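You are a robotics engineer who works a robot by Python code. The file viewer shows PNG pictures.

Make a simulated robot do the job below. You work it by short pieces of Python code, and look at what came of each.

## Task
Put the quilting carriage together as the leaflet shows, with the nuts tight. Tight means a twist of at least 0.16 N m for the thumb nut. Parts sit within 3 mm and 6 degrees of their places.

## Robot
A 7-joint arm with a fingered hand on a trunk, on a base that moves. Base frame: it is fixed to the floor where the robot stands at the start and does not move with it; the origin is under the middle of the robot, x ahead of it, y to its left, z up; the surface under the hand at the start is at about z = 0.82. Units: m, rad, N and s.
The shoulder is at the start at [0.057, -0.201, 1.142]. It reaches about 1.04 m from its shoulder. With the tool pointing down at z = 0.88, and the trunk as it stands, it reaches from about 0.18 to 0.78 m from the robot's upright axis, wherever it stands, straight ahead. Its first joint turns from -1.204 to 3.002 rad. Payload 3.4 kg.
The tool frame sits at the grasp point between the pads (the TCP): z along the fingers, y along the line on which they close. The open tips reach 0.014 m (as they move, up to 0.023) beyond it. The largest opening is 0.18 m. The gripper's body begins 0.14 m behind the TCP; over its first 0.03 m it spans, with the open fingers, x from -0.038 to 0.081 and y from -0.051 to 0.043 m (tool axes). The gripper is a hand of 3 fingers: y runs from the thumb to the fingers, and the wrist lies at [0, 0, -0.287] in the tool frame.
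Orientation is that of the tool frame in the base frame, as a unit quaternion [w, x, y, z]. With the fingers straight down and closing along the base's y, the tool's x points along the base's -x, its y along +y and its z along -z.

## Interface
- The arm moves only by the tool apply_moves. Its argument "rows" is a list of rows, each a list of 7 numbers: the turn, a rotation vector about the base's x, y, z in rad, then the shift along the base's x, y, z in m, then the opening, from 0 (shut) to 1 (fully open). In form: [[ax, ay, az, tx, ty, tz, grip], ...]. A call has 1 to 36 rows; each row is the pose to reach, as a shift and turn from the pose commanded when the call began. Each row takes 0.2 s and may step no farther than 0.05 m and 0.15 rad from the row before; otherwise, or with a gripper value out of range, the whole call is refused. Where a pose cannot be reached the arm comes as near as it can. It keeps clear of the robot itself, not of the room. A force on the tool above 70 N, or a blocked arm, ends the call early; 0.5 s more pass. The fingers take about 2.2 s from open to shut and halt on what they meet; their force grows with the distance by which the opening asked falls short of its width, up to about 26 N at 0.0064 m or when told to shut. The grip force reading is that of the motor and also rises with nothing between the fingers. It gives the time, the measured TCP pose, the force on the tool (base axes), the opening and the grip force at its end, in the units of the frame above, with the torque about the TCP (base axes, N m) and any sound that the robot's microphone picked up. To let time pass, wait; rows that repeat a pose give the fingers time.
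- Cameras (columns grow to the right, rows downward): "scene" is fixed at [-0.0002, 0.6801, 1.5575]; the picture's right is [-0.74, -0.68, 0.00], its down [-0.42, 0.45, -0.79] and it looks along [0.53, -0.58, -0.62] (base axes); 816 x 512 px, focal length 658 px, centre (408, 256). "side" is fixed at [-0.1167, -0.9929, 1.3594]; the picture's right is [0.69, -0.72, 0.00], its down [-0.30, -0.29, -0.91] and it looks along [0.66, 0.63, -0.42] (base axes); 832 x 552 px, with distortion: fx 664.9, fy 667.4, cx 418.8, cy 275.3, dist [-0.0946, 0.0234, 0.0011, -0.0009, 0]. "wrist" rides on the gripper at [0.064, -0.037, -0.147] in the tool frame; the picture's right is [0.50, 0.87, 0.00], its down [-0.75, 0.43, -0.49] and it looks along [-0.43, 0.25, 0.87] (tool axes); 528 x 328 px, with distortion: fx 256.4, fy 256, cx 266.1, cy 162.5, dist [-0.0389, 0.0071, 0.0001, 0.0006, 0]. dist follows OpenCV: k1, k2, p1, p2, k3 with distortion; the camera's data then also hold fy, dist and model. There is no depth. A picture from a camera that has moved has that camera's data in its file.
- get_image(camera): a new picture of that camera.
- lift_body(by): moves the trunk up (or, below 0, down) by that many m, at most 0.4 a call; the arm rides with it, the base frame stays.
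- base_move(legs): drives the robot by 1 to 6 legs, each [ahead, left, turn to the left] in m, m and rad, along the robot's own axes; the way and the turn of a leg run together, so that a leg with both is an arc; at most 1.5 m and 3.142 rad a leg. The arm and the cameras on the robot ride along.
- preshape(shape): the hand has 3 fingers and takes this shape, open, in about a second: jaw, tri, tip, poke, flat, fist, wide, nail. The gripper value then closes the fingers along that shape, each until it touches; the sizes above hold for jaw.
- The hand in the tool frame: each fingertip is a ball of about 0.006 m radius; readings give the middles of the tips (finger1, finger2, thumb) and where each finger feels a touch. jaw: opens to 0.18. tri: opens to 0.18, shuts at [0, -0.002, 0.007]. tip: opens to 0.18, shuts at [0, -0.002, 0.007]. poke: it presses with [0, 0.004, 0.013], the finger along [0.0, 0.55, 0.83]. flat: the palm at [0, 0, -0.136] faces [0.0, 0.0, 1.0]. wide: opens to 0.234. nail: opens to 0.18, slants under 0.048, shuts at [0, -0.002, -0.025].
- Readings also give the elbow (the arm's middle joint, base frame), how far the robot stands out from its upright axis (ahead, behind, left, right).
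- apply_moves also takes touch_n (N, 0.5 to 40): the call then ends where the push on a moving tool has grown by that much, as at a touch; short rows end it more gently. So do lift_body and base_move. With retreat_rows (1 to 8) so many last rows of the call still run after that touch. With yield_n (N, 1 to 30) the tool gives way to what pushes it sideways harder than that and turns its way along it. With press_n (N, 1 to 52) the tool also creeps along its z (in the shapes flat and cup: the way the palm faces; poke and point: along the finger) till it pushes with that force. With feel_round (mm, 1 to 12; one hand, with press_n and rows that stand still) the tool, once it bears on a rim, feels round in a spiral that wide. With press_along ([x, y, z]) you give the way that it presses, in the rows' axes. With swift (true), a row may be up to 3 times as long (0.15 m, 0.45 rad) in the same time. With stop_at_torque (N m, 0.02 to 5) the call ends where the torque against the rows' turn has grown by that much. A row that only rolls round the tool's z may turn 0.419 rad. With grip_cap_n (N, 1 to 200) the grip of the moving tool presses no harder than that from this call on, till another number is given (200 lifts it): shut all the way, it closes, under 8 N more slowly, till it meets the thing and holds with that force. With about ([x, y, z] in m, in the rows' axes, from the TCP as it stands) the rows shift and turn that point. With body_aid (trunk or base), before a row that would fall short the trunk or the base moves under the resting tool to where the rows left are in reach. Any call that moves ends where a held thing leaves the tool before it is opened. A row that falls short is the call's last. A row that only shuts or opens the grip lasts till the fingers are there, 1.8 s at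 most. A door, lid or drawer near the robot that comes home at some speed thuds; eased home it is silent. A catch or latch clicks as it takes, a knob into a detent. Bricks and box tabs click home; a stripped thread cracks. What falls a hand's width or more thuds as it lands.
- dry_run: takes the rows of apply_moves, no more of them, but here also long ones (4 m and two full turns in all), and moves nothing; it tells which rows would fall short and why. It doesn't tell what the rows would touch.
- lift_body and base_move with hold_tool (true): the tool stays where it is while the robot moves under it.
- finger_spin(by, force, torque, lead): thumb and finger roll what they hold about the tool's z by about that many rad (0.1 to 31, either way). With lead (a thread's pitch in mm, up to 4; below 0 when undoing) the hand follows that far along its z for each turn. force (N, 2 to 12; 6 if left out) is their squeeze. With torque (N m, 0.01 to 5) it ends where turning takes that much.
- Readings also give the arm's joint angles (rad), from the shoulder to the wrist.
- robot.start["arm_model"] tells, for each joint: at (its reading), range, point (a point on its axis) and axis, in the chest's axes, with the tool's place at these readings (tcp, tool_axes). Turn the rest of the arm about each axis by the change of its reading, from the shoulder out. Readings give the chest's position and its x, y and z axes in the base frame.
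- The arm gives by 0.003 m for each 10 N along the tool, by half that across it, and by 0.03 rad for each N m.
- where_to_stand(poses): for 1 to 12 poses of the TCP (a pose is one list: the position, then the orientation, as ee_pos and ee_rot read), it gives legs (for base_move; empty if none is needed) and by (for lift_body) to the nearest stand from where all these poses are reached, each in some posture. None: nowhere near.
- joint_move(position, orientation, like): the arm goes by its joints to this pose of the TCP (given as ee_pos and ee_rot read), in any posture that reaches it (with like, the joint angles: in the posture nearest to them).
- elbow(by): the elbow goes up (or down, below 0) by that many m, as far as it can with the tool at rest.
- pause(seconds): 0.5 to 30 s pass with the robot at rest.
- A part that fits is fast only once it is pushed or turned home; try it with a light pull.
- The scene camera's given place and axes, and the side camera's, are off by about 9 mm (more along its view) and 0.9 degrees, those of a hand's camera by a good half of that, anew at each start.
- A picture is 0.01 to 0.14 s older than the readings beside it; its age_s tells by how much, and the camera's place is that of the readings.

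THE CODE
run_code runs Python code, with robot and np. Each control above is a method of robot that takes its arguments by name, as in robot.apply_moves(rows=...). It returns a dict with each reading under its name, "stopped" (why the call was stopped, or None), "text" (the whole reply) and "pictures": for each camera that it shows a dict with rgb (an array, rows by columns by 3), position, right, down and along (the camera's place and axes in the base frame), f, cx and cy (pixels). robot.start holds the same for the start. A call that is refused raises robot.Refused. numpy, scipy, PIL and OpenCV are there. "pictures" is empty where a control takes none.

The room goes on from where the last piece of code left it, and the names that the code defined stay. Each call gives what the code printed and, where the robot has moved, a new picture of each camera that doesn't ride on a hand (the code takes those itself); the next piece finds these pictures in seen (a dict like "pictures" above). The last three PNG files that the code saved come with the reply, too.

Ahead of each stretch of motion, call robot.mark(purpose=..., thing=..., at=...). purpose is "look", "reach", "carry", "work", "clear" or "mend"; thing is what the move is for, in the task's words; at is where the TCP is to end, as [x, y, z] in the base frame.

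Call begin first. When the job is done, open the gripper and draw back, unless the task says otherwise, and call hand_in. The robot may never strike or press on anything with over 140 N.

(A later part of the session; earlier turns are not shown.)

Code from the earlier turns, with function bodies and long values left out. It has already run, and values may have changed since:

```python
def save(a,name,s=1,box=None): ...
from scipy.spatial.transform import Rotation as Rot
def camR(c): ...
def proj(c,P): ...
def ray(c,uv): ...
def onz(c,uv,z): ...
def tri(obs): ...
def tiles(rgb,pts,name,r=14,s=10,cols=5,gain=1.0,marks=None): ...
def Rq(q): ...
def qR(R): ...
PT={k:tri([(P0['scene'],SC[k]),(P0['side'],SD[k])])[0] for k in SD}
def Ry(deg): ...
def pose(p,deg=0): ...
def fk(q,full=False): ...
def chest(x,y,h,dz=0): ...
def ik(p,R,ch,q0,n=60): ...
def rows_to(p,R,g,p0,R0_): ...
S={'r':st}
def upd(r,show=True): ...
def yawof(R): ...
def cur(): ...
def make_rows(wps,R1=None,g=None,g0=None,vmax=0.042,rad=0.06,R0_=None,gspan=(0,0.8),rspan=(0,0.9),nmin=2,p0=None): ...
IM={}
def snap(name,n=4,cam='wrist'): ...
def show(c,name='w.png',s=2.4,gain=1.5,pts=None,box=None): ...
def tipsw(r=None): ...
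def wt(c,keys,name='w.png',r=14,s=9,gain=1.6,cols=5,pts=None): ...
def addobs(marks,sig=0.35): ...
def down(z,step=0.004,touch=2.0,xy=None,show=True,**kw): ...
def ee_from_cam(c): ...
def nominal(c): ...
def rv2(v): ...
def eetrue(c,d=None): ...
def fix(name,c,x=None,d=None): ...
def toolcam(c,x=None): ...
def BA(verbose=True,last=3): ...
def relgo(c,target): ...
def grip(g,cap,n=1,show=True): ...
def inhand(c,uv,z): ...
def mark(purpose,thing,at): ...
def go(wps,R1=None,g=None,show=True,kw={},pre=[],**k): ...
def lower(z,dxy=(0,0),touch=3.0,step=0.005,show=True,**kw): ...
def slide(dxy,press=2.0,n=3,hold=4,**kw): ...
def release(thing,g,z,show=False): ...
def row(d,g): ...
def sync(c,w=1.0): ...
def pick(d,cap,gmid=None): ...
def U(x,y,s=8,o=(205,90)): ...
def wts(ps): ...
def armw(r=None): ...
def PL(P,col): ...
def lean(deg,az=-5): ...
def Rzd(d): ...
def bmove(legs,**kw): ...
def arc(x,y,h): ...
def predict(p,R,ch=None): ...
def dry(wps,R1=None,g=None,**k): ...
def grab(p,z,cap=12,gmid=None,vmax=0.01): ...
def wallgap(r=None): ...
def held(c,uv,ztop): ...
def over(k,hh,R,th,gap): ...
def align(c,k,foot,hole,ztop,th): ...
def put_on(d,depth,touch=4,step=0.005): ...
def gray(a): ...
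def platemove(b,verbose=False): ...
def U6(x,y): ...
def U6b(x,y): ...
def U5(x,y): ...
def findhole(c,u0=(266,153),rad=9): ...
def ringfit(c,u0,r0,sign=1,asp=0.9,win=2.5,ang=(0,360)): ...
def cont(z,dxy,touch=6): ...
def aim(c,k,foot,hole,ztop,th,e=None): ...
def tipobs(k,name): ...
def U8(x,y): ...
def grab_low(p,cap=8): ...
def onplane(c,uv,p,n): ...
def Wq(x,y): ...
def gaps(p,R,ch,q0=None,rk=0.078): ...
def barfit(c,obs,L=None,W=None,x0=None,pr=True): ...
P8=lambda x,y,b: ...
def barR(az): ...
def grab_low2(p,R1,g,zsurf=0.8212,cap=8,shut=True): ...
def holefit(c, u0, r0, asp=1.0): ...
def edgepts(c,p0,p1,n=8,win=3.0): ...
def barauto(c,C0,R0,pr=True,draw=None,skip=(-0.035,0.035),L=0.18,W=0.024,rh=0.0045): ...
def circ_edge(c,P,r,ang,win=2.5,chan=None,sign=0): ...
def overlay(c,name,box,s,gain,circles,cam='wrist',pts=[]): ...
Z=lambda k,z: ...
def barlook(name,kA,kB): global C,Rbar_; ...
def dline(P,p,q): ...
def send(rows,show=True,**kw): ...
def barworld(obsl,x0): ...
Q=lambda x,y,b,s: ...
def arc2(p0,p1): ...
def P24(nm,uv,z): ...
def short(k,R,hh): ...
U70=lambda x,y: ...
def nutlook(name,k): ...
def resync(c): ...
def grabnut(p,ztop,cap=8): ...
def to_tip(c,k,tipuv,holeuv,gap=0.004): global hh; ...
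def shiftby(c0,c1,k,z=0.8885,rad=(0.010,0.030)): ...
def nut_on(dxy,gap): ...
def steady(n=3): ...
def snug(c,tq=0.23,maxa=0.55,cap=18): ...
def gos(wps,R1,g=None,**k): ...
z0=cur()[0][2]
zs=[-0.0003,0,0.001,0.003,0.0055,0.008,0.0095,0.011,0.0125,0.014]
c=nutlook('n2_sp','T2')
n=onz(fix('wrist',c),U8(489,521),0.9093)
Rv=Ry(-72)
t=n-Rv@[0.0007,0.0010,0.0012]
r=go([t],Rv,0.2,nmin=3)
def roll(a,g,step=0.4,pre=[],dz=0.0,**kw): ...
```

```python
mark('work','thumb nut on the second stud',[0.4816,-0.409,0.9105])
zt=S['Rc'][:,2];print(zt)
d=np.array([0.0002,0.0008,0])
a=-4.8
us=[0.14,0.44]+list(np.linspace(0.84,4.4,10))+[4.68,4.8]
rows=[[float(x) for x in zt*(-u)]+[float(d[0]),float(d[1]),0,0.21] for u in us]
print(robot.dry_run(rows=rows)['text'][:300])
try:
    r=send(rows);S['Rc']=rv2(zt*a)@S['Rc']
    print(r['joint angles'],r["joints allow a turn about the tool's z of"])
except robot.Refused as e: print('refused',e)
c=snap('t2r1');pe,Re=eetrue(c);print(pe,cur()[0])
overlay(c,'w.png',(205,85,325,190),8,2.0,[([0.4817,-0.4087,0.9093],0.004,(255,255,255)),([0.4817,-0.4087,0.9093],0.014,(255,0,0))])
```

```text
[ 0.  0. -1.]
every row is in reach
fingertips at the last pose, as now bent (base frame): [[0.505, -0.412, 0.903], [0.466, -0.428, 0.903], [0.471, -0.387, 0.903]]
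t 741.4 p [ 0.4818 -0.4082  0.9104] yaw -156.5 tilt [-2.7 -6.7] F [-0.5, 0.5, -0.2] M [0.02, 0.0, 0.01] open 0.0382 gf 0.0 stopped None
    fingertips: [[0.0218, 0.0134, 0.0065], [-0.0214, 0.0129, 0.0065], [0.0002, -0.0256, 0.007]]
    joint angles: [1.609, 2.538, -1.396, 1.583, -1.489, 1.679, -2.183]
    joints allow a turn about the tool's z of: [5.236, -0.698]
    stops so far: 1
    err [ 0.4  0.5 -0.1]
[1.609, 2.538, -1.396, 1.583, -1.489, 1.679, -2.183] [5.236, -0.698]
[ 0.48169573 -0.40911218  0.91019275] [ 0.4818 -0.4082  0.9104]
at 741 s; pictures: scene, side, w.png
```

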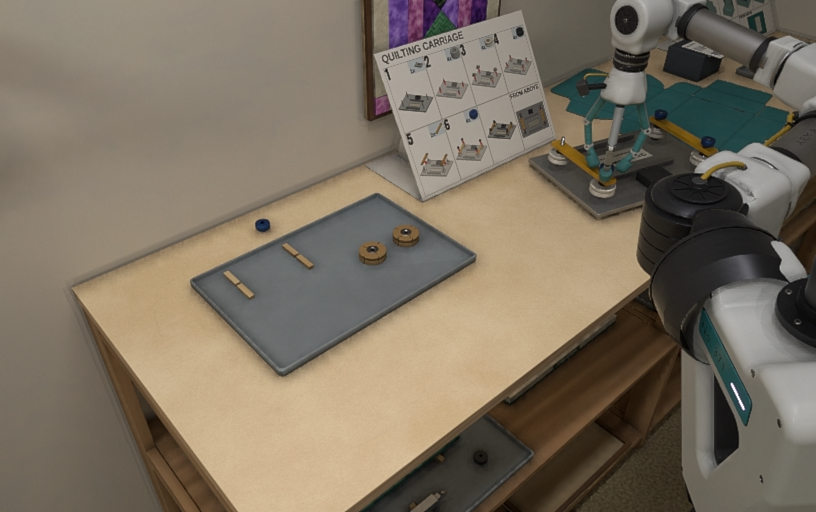

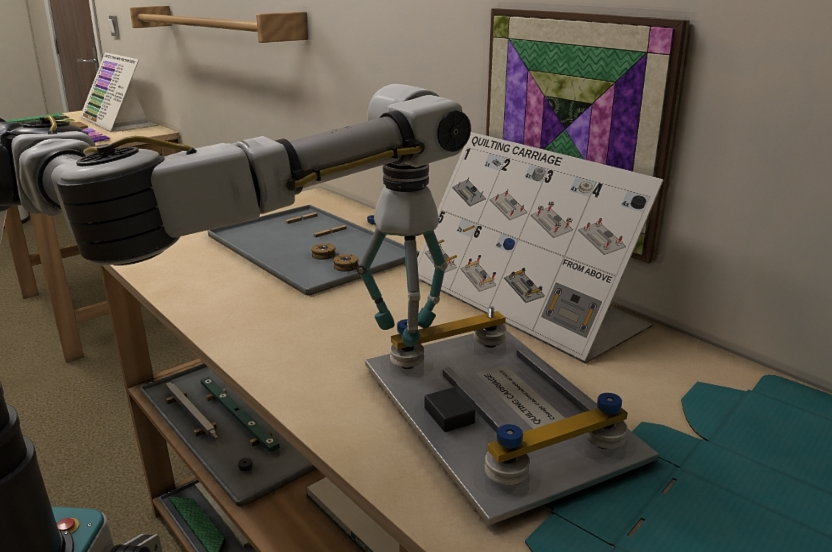

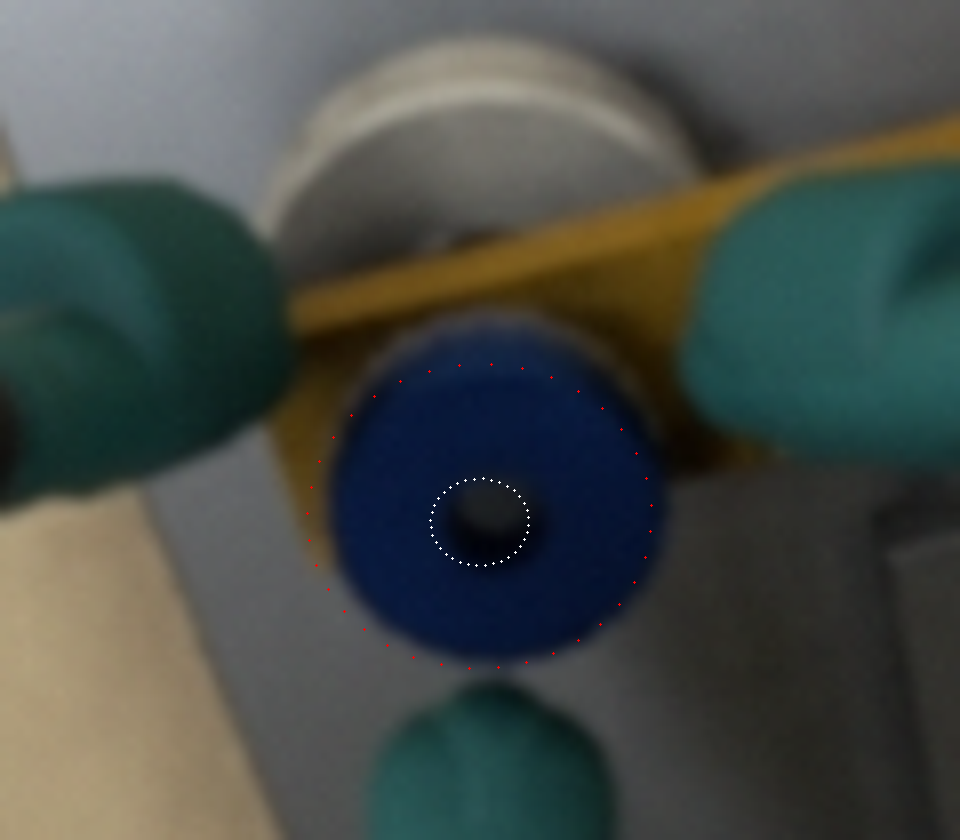

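```python
def stroke(a=4.6,step=0.38,tq=0.12,cap=8):
    zt=S['Rc'][:,2]
    n=int(np.ceil(abs(a)/step))+2;v=np.ones(n);v[0]=v[-1]=0.35;v[1]=v[-2]=0.75;u=np.cumsum(v)/v.sum()
    rows=[[0,0,0,0,0,0,0.0]]+[[float(x) for x in zt*a*f]+[0,0,float(-a*f*0.00125/(2*np.pi)),0.0] for f in u]
    j0=S['r']['joint angles'];y0=yawof(cur()[1])
    r=send(rows,grip_cap_n=cap,stop_at_torque=tq)
    t=np.radians((y0-yawof(cur()[1]))%360)
    if r['stopped']: S['Rc']=rv2(zt*t)@S['Rc']
    else: S['Rc']=rv2(zt*a)@S['Rc']
    print('turned',round(t,2));return t
try:
    tot=7.5+stroke()
except robot.Refused as e: print('refused',e)
c=snap('t2r2')
overlay(c,'w.png',(205,85,325,190),8,2.0,[])
```

```text
t 745.6 p [ 0.4825 -0.4085  0.9087] yaw -60.4 tilt [ 7.9 -2.3] F [0.4, -3.6, 0.8] M [-0.04, 0.03, 0.03] open 0.0248 gf 8.1 stopped None
    fingertips: [[0.0155, 0.0091, 0.0063], [-0.0158, 0.0081, 0.0068], [-0.0003, -0.0173, 0.0068]]
    touch: [[0.0118, 0.0067, 0.007], [-0.0125, 0.006, 0.0069], [0.0008, -0.0135, 0.0075]]
    joint angles: [1.395, 2.573, -1.475, 1.593, -1.306, 1.471, 2.386]
    joints allow a turn about the tool's z of: [0.524, -5.411]
    stops so far: 1
    err [ 1.1  0.2 -0.9]
turned 4.61
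at 746 s; pictures: scene, side, w.png
```

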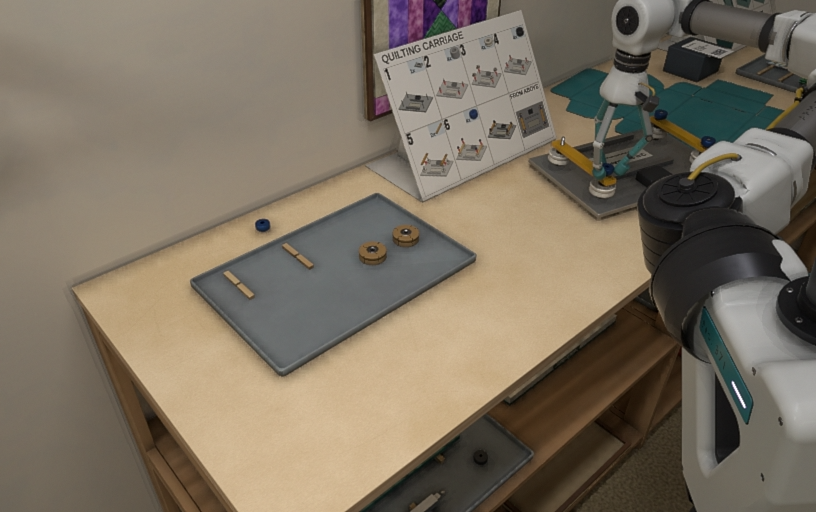

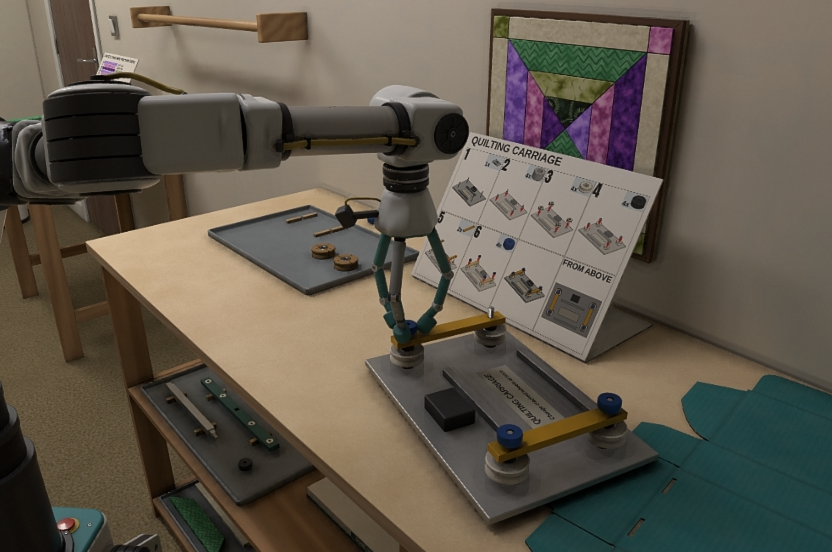

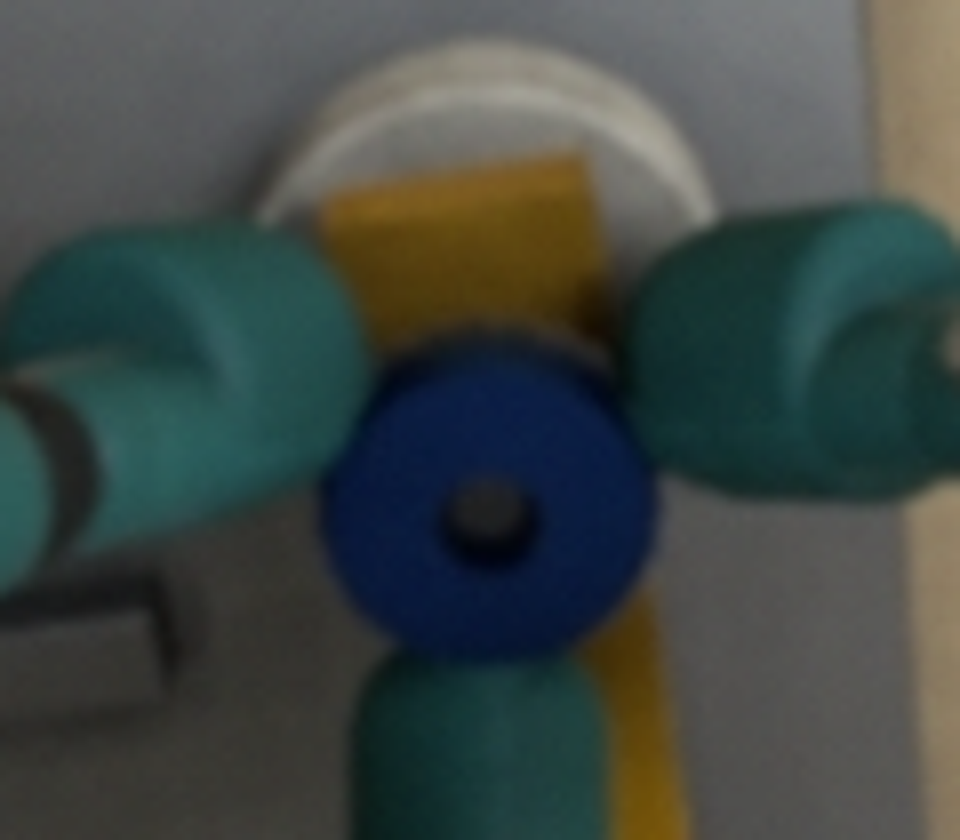

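```python
def rewind(a=4.6,g=0.21):
    return roll(-a,g,pre=[[0,0,0,0,0,0,g]])
for i in range(2):
    r=rewind()
    if r['stopped']: break
    tot+=stroke()
    if S['r']['stopped']: break
print('total',tot)
c=snap('t2r3')
overlay(c,'w.png',(205,85,325,190),8,2.0,[])
```

```text
t 749.9 p [ 0.4822 -0.4085  0.9089] yaw -156.8 tilt [-1.6 -2.4] F [-0.1, 0.5, -0.1] M [0.02, -0.01, -0.01] open 0.0379 gf 0.1 stopped None
    fingertips: [[0.0223, 0.012, 0.0067], [-0.0219, 0.0115, 0.0064], [0.0006, -0.0249, 0.0083]]
    joint angles: [1.625, 2.534, -1.398, 1.581, -1.501, 1.686, -2.182]
    joints allow a turn about the tool's z of: [5.236, -0.698]
    stops so far: 1
    err [ 0.8  0.2 -0.7]
t 754.1 p [ 0.4804 -0.4089  0.9088] yaw -60.1 tilt [0. 0.] F [0.1, 0.2, -0.7] M [-0.01, 0.01, 0.04] open 0.0268 gf 8.0 stopped None
    fingertips: [[0.0156, 0.0088, 0.0069], [-0.0164, 0.009, 0.0063], [0.0003, -0.0181, 0.0057]]
    touch: [[0.0122, 0.007, 0.0074], [-0.0129, 0.0078, 0.0071], [-0.0009, -0.0143, 0.0056]]
    joint angles: [1.395, 2.571, -1.477, 1.588, -1.304, 1.477, 2.379]
    joints allow a turn about the tool's z of: [0.524, -5.411]
    stops so far: 1
    err [-1.  -0.2  0.1]
turned 4.6
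t 758.6 p [ 0.4803 -0.4086  0.9091] yaw -156.7 tilt [-1.6 -2.4] F [0.6, -0.7, 0.3] M [-0.02, 0.01, -0.01] open 0.0392 gf 0.1 stopped None
    fingertips: [[0.023, 0.0132, 0.0072], [-0.0212, 0.0125, 0.0065], [0.0002, -0.0247, 0.0071]]
    joint angles: [1.62, 2.536, -1.401, 1.583, -1.496, 1.679, -2.182]
    joints allow a turn about the tool's z of: [5.236, -0.698]
    stops so far: 1
    err [-1.1  0.1  0.4]
t 763.3 p [ 0.4809 -0.4091  0.9067] yaw -60.5 tilt [5.5 1.4] F [-0.8, -2.0, -0.6] M [0.02, -0.02, 0.02] open 0.0264 gf 5.8 stopped None
    fingertips: [[0.0154, 0.0087, 0.0066], [-0.0159, 0.009, 0.0067], [0.0001, -0.0187, 0.0062]]
    touch: [[0.0126, 0.0078, 0.0071], [-0.0127, 0.0072, 0.0071], [-0.0003, -0.0136, 0.0059]]
    joint angles: [1.417, 2.571, -1.471, 1.59, -1.321, 1.491, 2.389]
    joints allow a turn about the tool's z of: [0.524, -5.411]
    stops so far: 1
    err [-0.5 -0.4 -1.1]
turned 4.6
total 21.30712013036926
at 763 s; pictures: scene, side, w.png
```

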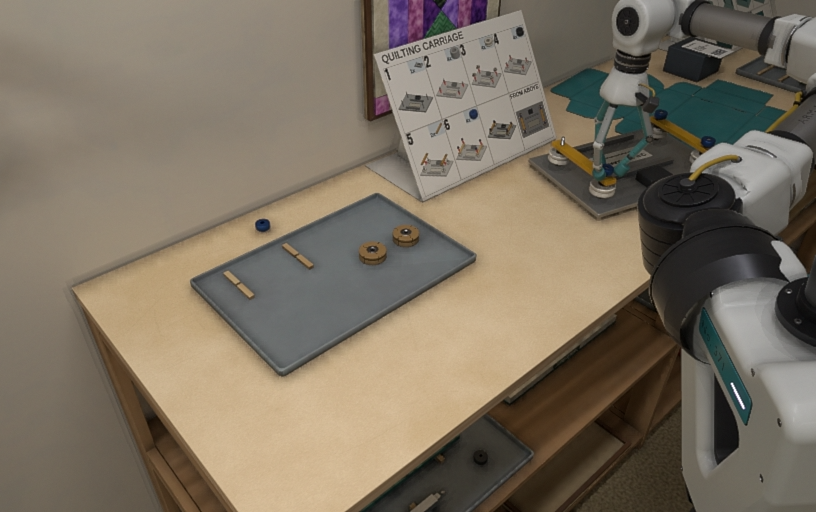

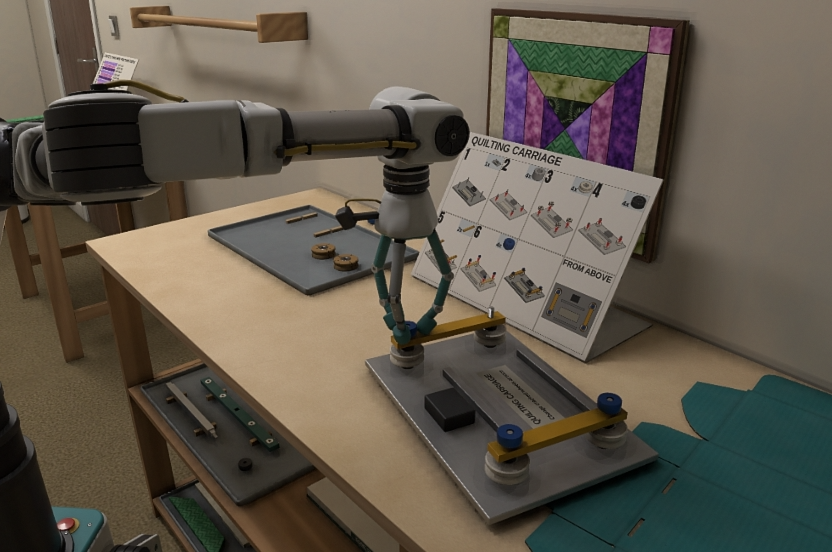

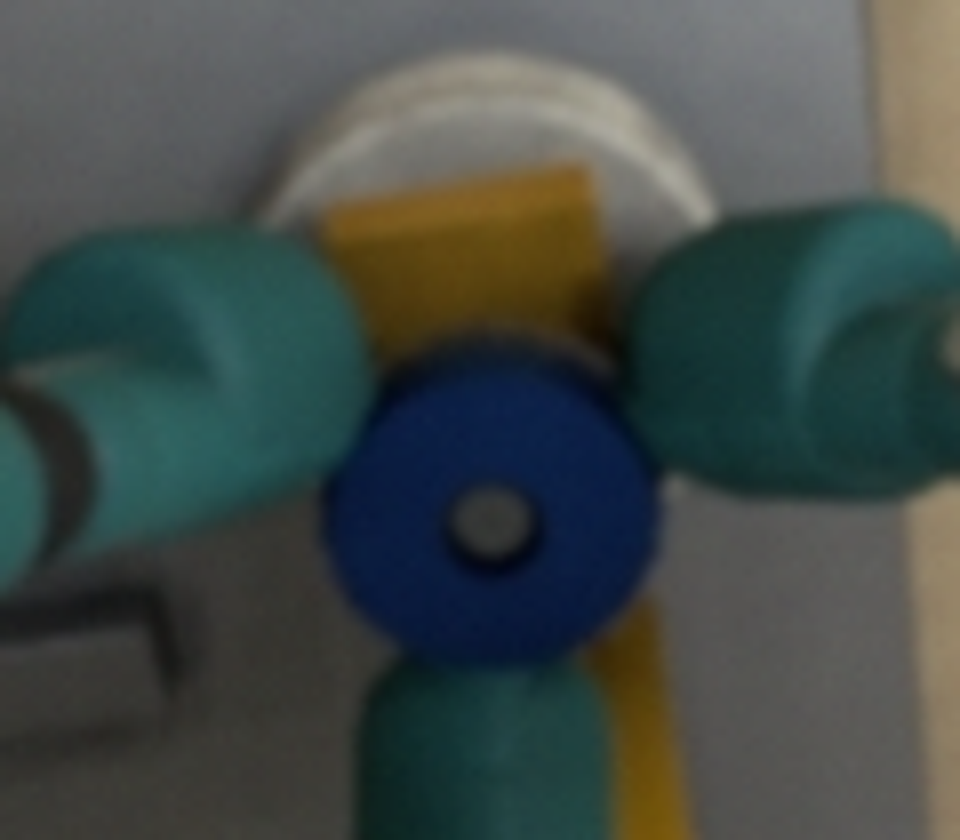

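```python
r=rewind()
if not r['stopped']:
    tot+=stroke(4.2,step=0.14,tq=0.09,cap=10)
print('total',tot)
c=snap('t2r4')
overlay(c,'w.png',(205,85,325,190),8,2.0,[])
```

```text
t 767.7 p [ 0.4808 -0.4095  0.9064] yaw -157.0 tilt [-5.5 -3.2] F [-0.1, 0.5, 0.9] M [0.02, 0.03, 0.0] open 0.0364 gf 0.0 stopped None
    fingertips: [[0.0221, 0.013, 0.0077], [-0.0201, 0.0129, 0.0068], [0.0, -0.0245, 0.0066]]
    joint angles: [1.614, 2.534, -1.403, 1.578, -1.492, 1.677, -2.18]
    joints allow a turn about the tool's z of: [5.236, -0.698]
    stops so far: 1
    err [-0.6 -0.8 -1.4]
t 775.1 p [ 0.4818 -0.4096  0.9062] yaw -19.5 tilt [3.  5.6] F [0.2, 0.3, 0.2] M [0.0, -0.03, 0.12] open 0.0237 gf 10.5 stopped stopped in row 31: the torque grew by the amount asked; the commanded pose is now the measured one
    fingertips: [[0.0163, 0.0071, 0.0071], [-0.0137, 0.0103, 0.0067], [-0.0005, -0.0179, 0.0072]]
    touch: [[0.0138, 0.0058, 0.0068], [-0.0108, 0.0081, 0.0071], [-0.0005, -0.0135, 0.0069]]
    joint angles: [1.466, 2.56, -1.459, 1.583, -1.36, 1.532, 1.681]
    joints allow a turn about the tool's z of: [1.222, -4.538]
    stops so far: 1
    stopped in row 31: the torque grew by the amount asked; the commanded pose is now the measured one
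    cmd reset
    err [0. 0. 0.]
turned 3.88
total 25.188887054509134
at 775 s; pictures: scene, side, w.png
```

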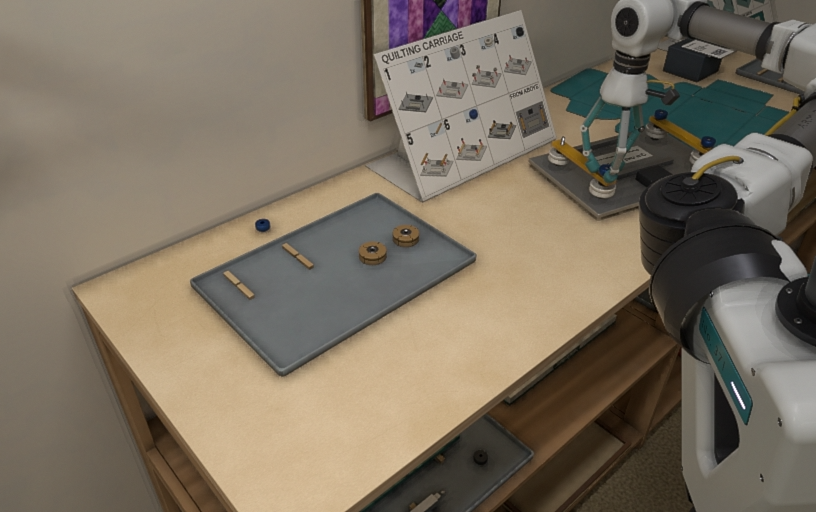

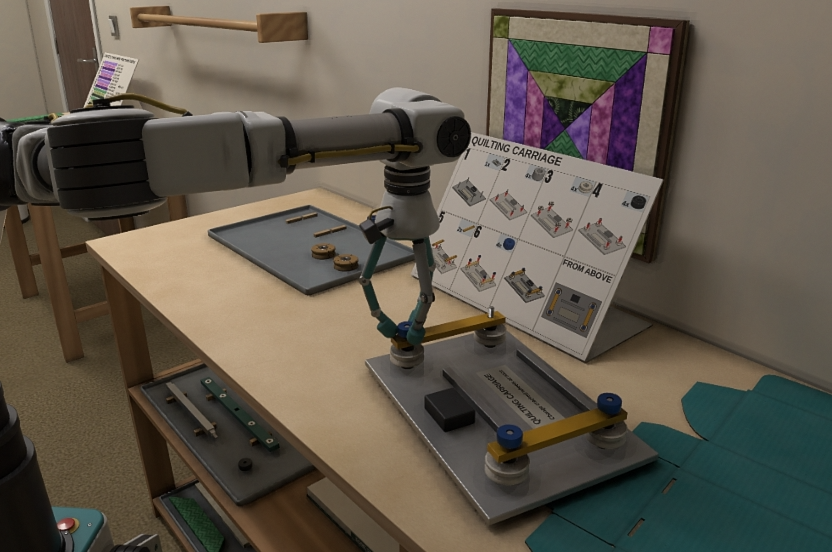

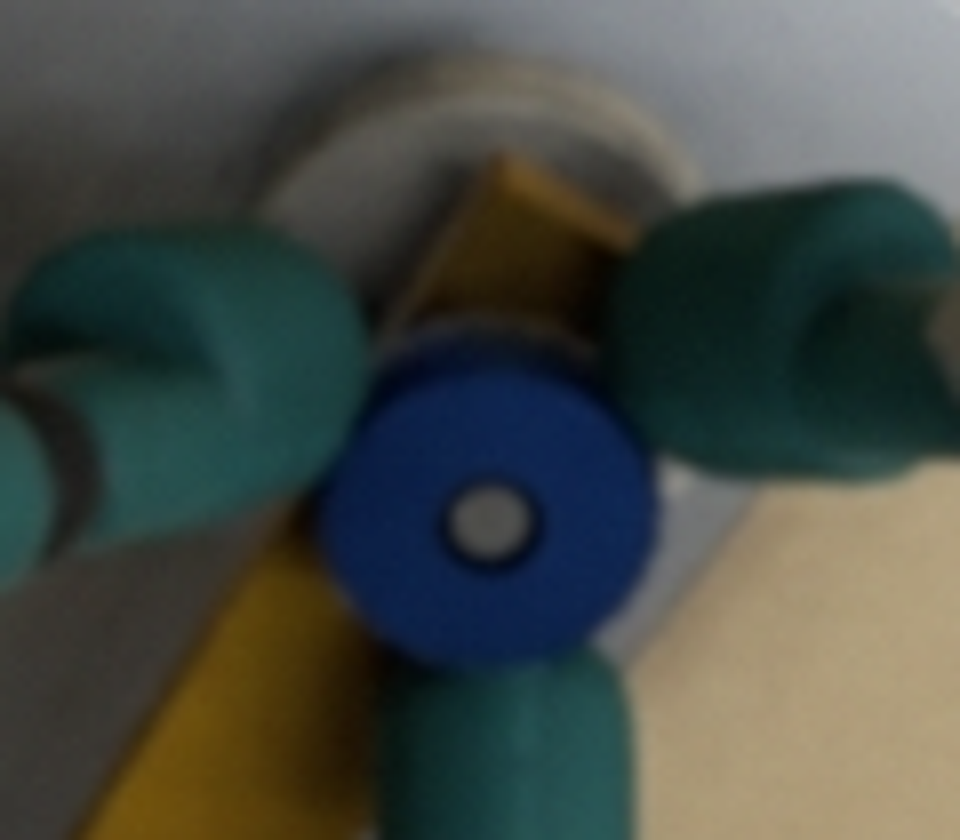

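```python
r=snug(c,tq=0.125,maxa=0.7)
c=snap('t2r5')
overlay(c,'w.png',(205,85,325,190),8,2.0,[])
```

```text
t 777.7 p [ 0.4814 -0.4094  0.9057] yaw -28.2 tilt [3.4 5.3] F [-1.0, 0.5, 0.2] M [-0.01, 0.02, 0.23] open 0.0246 gf 18.8 stopped stopped in row 8: the torque grew by the amount asked; the commanded pose is now the measured one
    fingertips: [[0.0148, 0.0081, 0.0072], [-0.0142, 0.0094, 0.0071], [-0.0004, -0.0169, 0.0067]]
    touch: [[0.0115, 0.0071, 0.0074], [-0.0137, 0.0077, 0.0068], [0.0, -0.0148, 0.0075]]
    joint angles: [1.449, 2.562, -1.468, 1.585, -1.346, 1.515, 1.831]
    joints allow a turn about the tool's z of: [1.222, -4.712]
    stops so far: 1
    stopped in row 8: the torque grew by the amount asked; the commanded pose is now the measured one
turned 0.15336836369811688
t 778.9 p [ 0.4816 -0.4097  0.9057] yaw -28.6 tilt [4.9 2.9] F [0.6, 0.2, 0.1] M [-0.03, 0.02, -0.04] open 0.0399 gf 0.1 stopped None
    mean force: [-0.25, 0.31, 0.14]
    fingertips: [[0.0236, 0.0121, 0.0082], [-0.022, 0.0134, 0.007], [-0.0007, -0.0265, 0.0071]]
    joint angles: [1.449, 2.562, -1.468, 1.583, -1.346, 1.513, 1.836]
    joints allow a turn about the tool's z of: [1.222, -4.712]
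    stops so far: 1
at 779 s; pictures: scene, side, w.png
```

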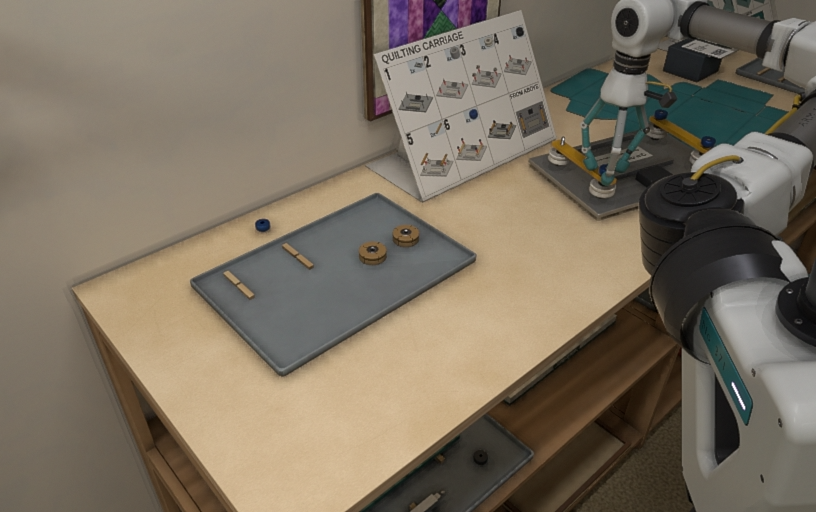

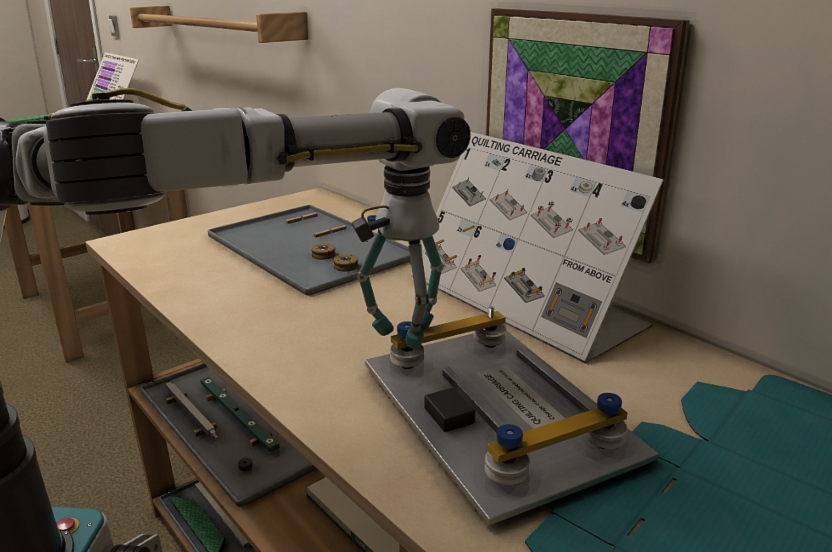

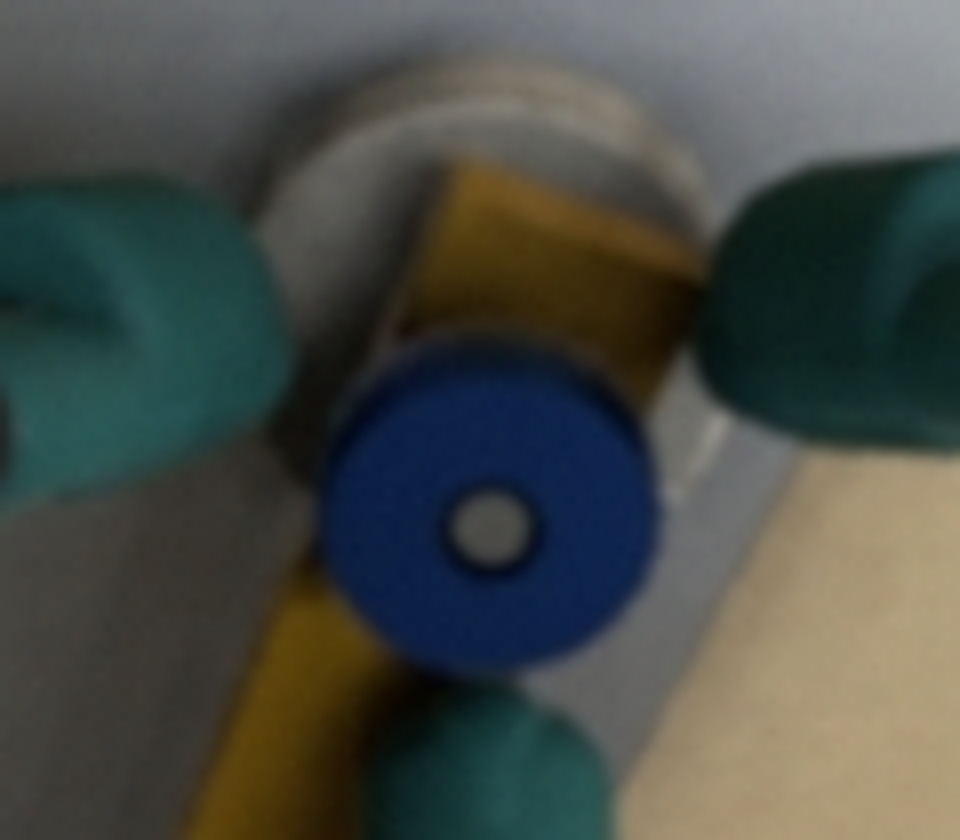

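```python
resync(c);S['g']=0.22
r=S['r'];ch=(np.array(r['chest position']),np.array(r['chest axes']).T);q0=np.array(r['joint angles'])
print(ch[0],r['robot x, y, heading'])
N4=PT['N4']
for psi in (20,30,40):
  for ld in (0,2.5,4):
    R=lean(ld)@Ry(psi)
    print(psi,ld,gaps(N4+[0,0,0.002],R,ch,q0))
Rg=lean(3)@Ry(30)
wps=[[S['cmd'][0],S['cmd'][1],0.955],[0.66,-0.05,0.955],[N4[0]-0.02,N4[1],0.91],[N4[0]-0.003,N4[1],0.872]]
rows,_,_=make_rows(wps,Rg,0.23,p0=S['cmd']);print(len(rows));print(robot.dry_run(rows=rows)['text'])
```

```text
[0.0336 0.1458 1.1255] [-0.0034, 0.1231, 0.739]
20 0 ('q', [1.67, 0.86, -1.35, 0.37, -1.76, 1.61, 1.47], 'e', np.float64(0.0), 'wall', 0.0009, 'leaf', np.float64(0.18), 'knuckle', np.float64(0.0221))
20 2.5 ('q', [1.66, 0.92, -1.36, 0.52, -1.75, 1.58, 1.55], 'e', np.float64(0.0), 'wall', 0.0075, 'leaf', np.float64(0.178), 'knuckle', np.float64(0.0249))
20 4 ('q', [1.65, 0.95, -1.36, 0.59, -1.76, 1.56, 1.59], 'e', np.float64(0.0), 'wall', 0.0122, 'leaf', np.float64(0.176), 'knuckle', np.float64(0.0267))
30 0 ('q', [1.67, 0.86, -1.35, 0.37, -1.76, 1.61, 1.29], 'e', np.float64(0.0), 'wall', 0.0009, 'leaf', np.float64(0.18), 'knuckle', np.float64(0.023))
30 2.5 ('q', [1.66, 0.92, -1.36, 0.52, -1.75, 1.58, 1.37], 'e', np.float64(0.0), 'wall', 0.0075, 'leaf', np.float64(0.178), 'knuckle', np.float64(0.0259))
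30 4 ('q', [1.65, 0.95, -1.36, 0.59, -1.76, 1.56, 1.41], 'e', np.float64(0.0), 'wall', 0.0122, 'leaf', np.float64(0.177), 'knuckle', np.float64(0.0277))
40 0 ('q', [1.67, 0.86, -1.36, 0.37, -1.75, 1.61, 1.12], 'e', np.float64(0.0), 'wall', 0.0009, 'leaf', np.float64(0.18), 'knuckle', np.float64(0.0125))
40 2.5 ('q', [1.66, 0.92, -1.37, 0.52, -1.75, 1.58, 1.2], 'e', np.float64(0.0), 'wall', 0.0075, 'leaf', np.float64(0.178), 'knuckle', np.float64(0.0154))
40 4 ('q', [1.65, 0.95, -1.36, 0.59, -1.75, 1.56, 1.24], 'e', np.float64(0.0), 'wall', 0.0122, 'leaf', np.float64(0.177), 'knuckle', np.float64(0.0172))
21
every row is in reach
fingertips at the last pose, as now bent (base frame): [[0.87, 0.117, 0.863], [0.909, 0.14, 0.866], [0.909, 0.095, 0.866]]
at 779 s; pictures: scene, side
```

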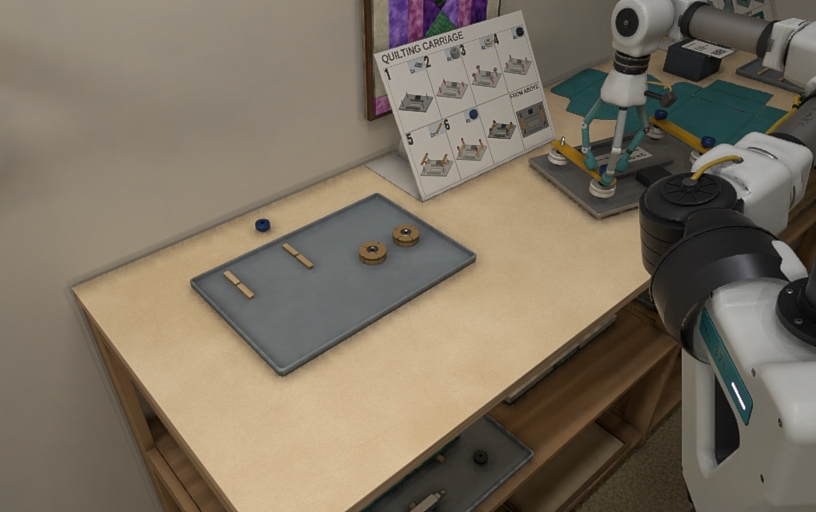

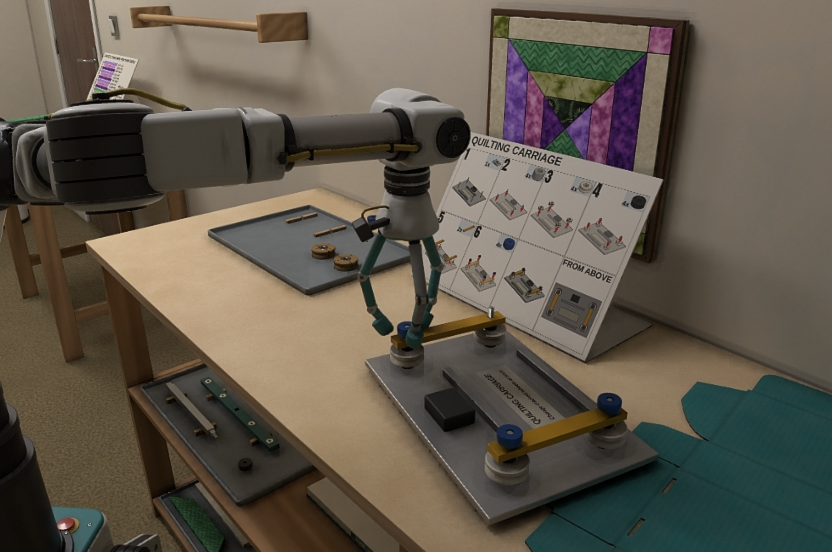

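```python
Rg=lean(4.2)@Ry(27)
hov=N4+[-0.012,0.001,0.037]
wps=[[S['cmd'][0],S['cmd'][1],0.957],[0.665,-0.04,0.955],[N4[0]-0.03,N4[1],0.905],hov]
mark('reach','last blue thumb nut',list(N4+[0,0,0.002]))
r=gos(wps,Rg,0.23)
print(r['joint angles'],wallgap())
print(predict(N4+[0,0,0.002],Rg))
c=snap('n4a');show(c,'w.png',2.4,1.6,pts={'N4':N4})
```

```text
t 784.5 p [0.8867 0.1198 0.8744] yaw 27.3 tilt [71.2 -5.3] F [0.0, -0.8, -0.3] M [-0.01, -0.01, 0.01] open 0.04 gf 0.0 stopped None
    fingertips: [[0.0237, 0.014, 0.0081], [-0.0231, 0.0141, 0.0069], [0.0, -0.0275, 0.0084]]
    joint angles: [1.445, 0.969, -0.744, 0.792, -2.162, 1.796, 1.497]
    joints allow a turn about the tool's z of: [1.571, -4.538]
    stops so far: 1
    err [-0.2  2.  -0.2]
    elbow [0.5572, -0.0528, 1.0843]
[1.445, 0.969, -0.744, 0.792, -2.162, 1.796, 1.497] (0.0225, array([0.909, 0.02 , 1.165]))
(array([ 1.6 ,  0.97, -1.24,  0.63, -1.83,  1.59,  1.48]), np.float64(0.0), array([ 0.56, -0.04,  1.11]), (0.0124, array([0.918, 0.016, 1.129])))
at 785 s; pictures: scene, side, w.png
```

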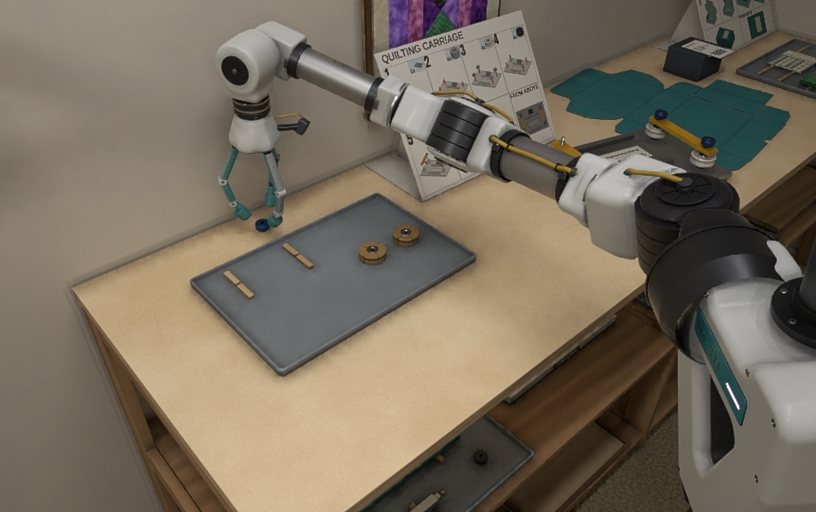

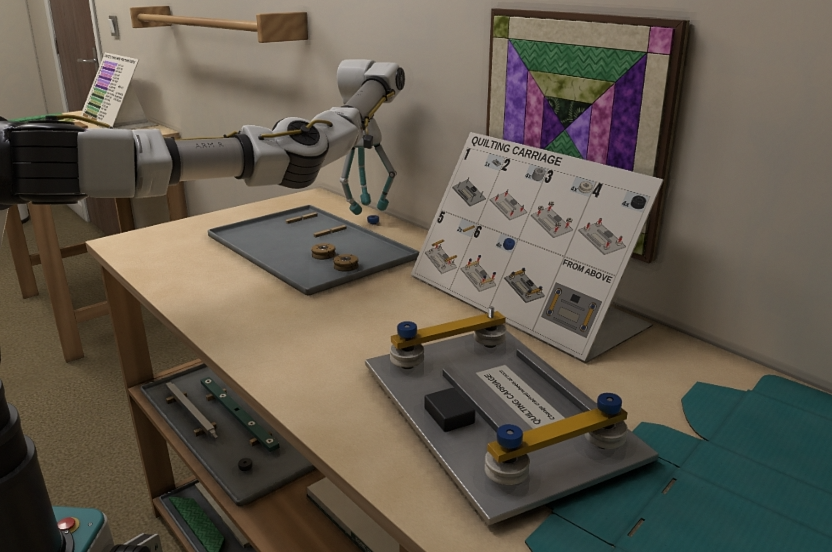

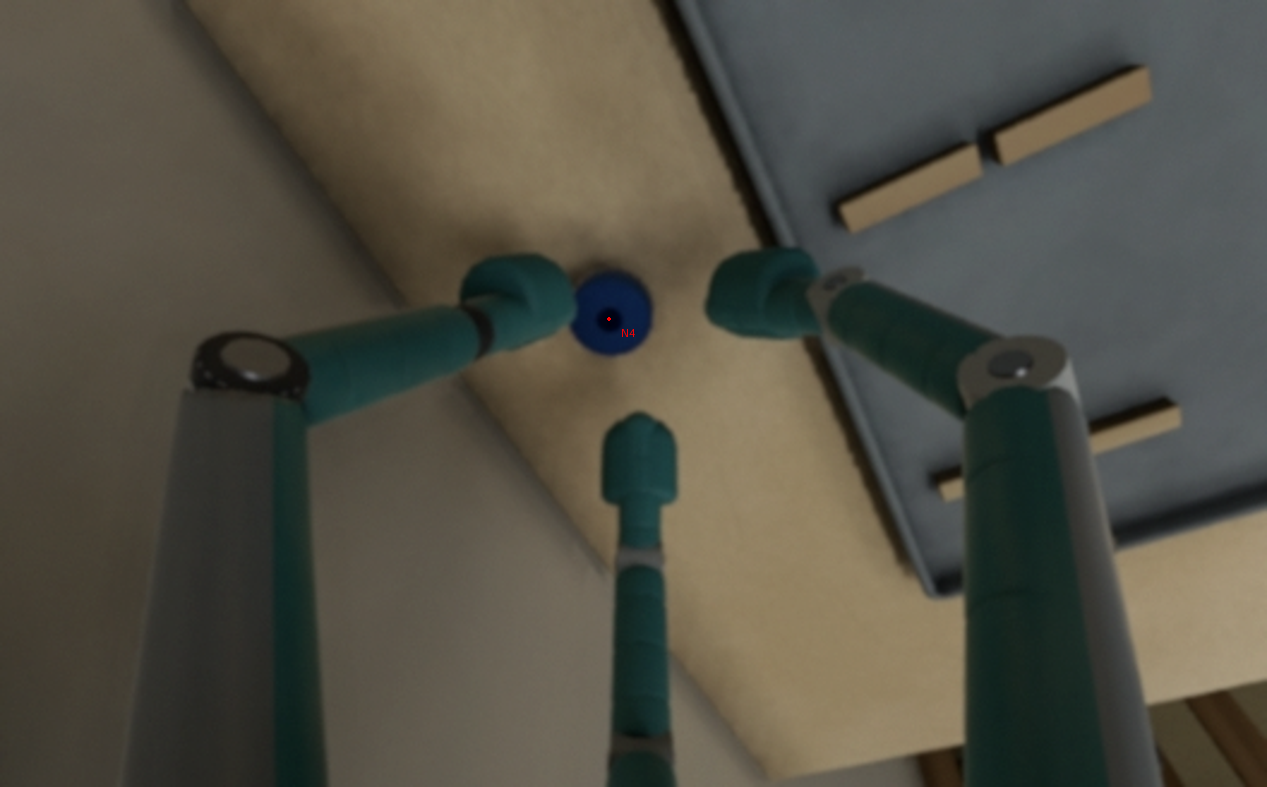

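```python
pe,Re=eetrue(c);print(pe,(pe-S['cmd'])*1000)
overlay(c,'w.png',(215,90,295,170),11,2.2,[([N4[0],N4[1],0.8378],0.004,(255,255,255)),([N4[0],N4[1],0.8378],0.014,(255,0,0))])
```

```text
[0.88686638 0.11904091 0.87418855] [ 0.0071693   1.24369802 -0.40762669]
at 785 s; pictures: w.png
```

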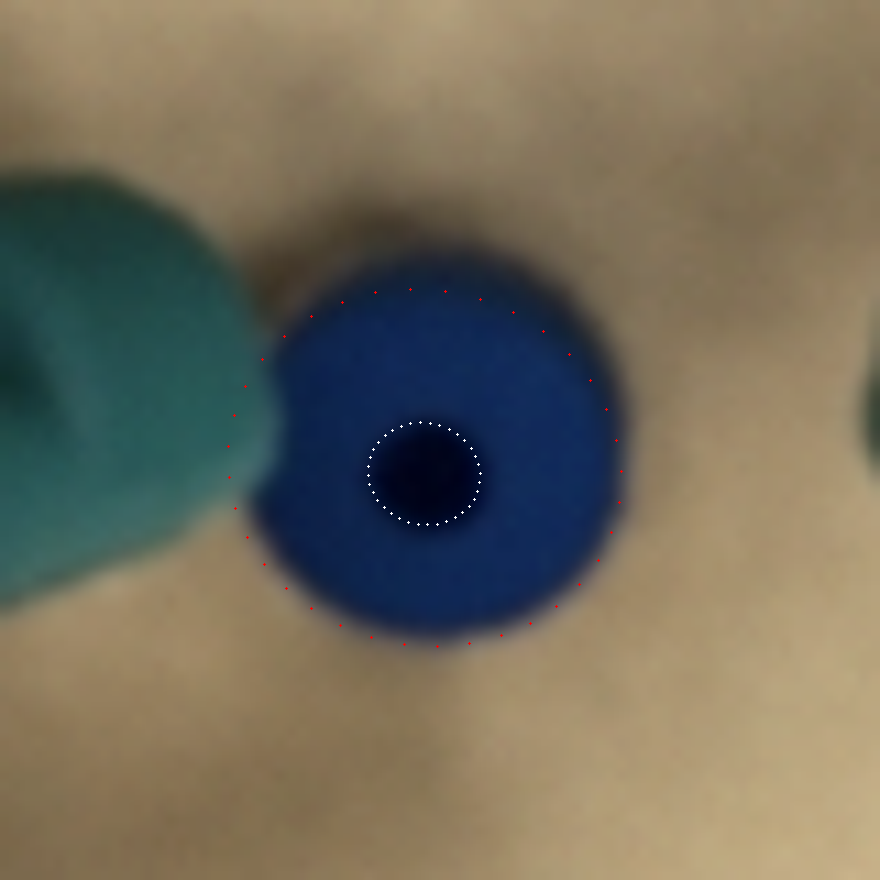

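```python
n=onz(fix('wrist',c),(215+431/11,90+476/11),0.8378);print(n,(n-N4)*1000)
sync(c,0.5)
r=grabnut(n-S['Rc']@[0.0006,0.0008,0],0.8378)
print(S['r']['joint angles'],wallgap())
c=snap('n4b')
overlay(c,'w.png',(205,85,325,190),8,2.0,[])
```

```text
[0.89850754 0.11714678 0.8378    ] [-0.35167623  0.34956707  0.20382197]
t 786.9 p [0.8986 0.1176 0.8398] yaw 27.1 tilt [73.2 -4.9] F [-0.2, -0.4, -0.3] M [0.01, 0.01, -0.01] open 0.04 gf 0.1 stopped None
    fingertips: [[0.0237, 0.014, 0.0081], [-0.0231, 0.0141, 0.0069], [0.0, -0.0275, 0.0084]]
    joint angles: [1.417, 0.942, -0.747, 0.712, -2.171, 1.721, 1.457]
    joints allow a turn about the tool's z of: [1.571, -4.363]
    stops so far: 1
    err [-0.3  0.8  0.3]
off [-0.3  0.8  0.3]
t 788.1 p [0.8986 0.1174 0.8395] yaw 27.3 tilt [71.7 -7.3] F [0.5, 0.3, 0.5] M [0.02, -0.02, -0.01] open 0.0238 gf 5.9 stopped None
    mean force: [0.22, -0.04, -0.19]
    fingertips: [[0.0157, 0.01, 0.007], [-0.0168, 0.0108, 0.0071], [-0.0003, -0.0163, 0.0072]]
    touch: [[0.0131, 0.0076, 0.0078], [-0.0131, 0.0089, 0.0072], [0.0003, -0.0123, 0.0073]]
    joint angles: [1.417, 0.942, -0.747, 0.712, -2.171, 1.721, 1.457]
    joints allow a turn about the tool's z of: [1.571, -4.363]
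    stops so far: 1
    err [-0.3  0.6  0. ]
[1.417, 0.942, -0.747, 0.712, -2.171, 1.721, 1.457] (0.0133, array([0.917, 0.017, 1.129]))
at 788 s; pictures: scene, side, w.png
```

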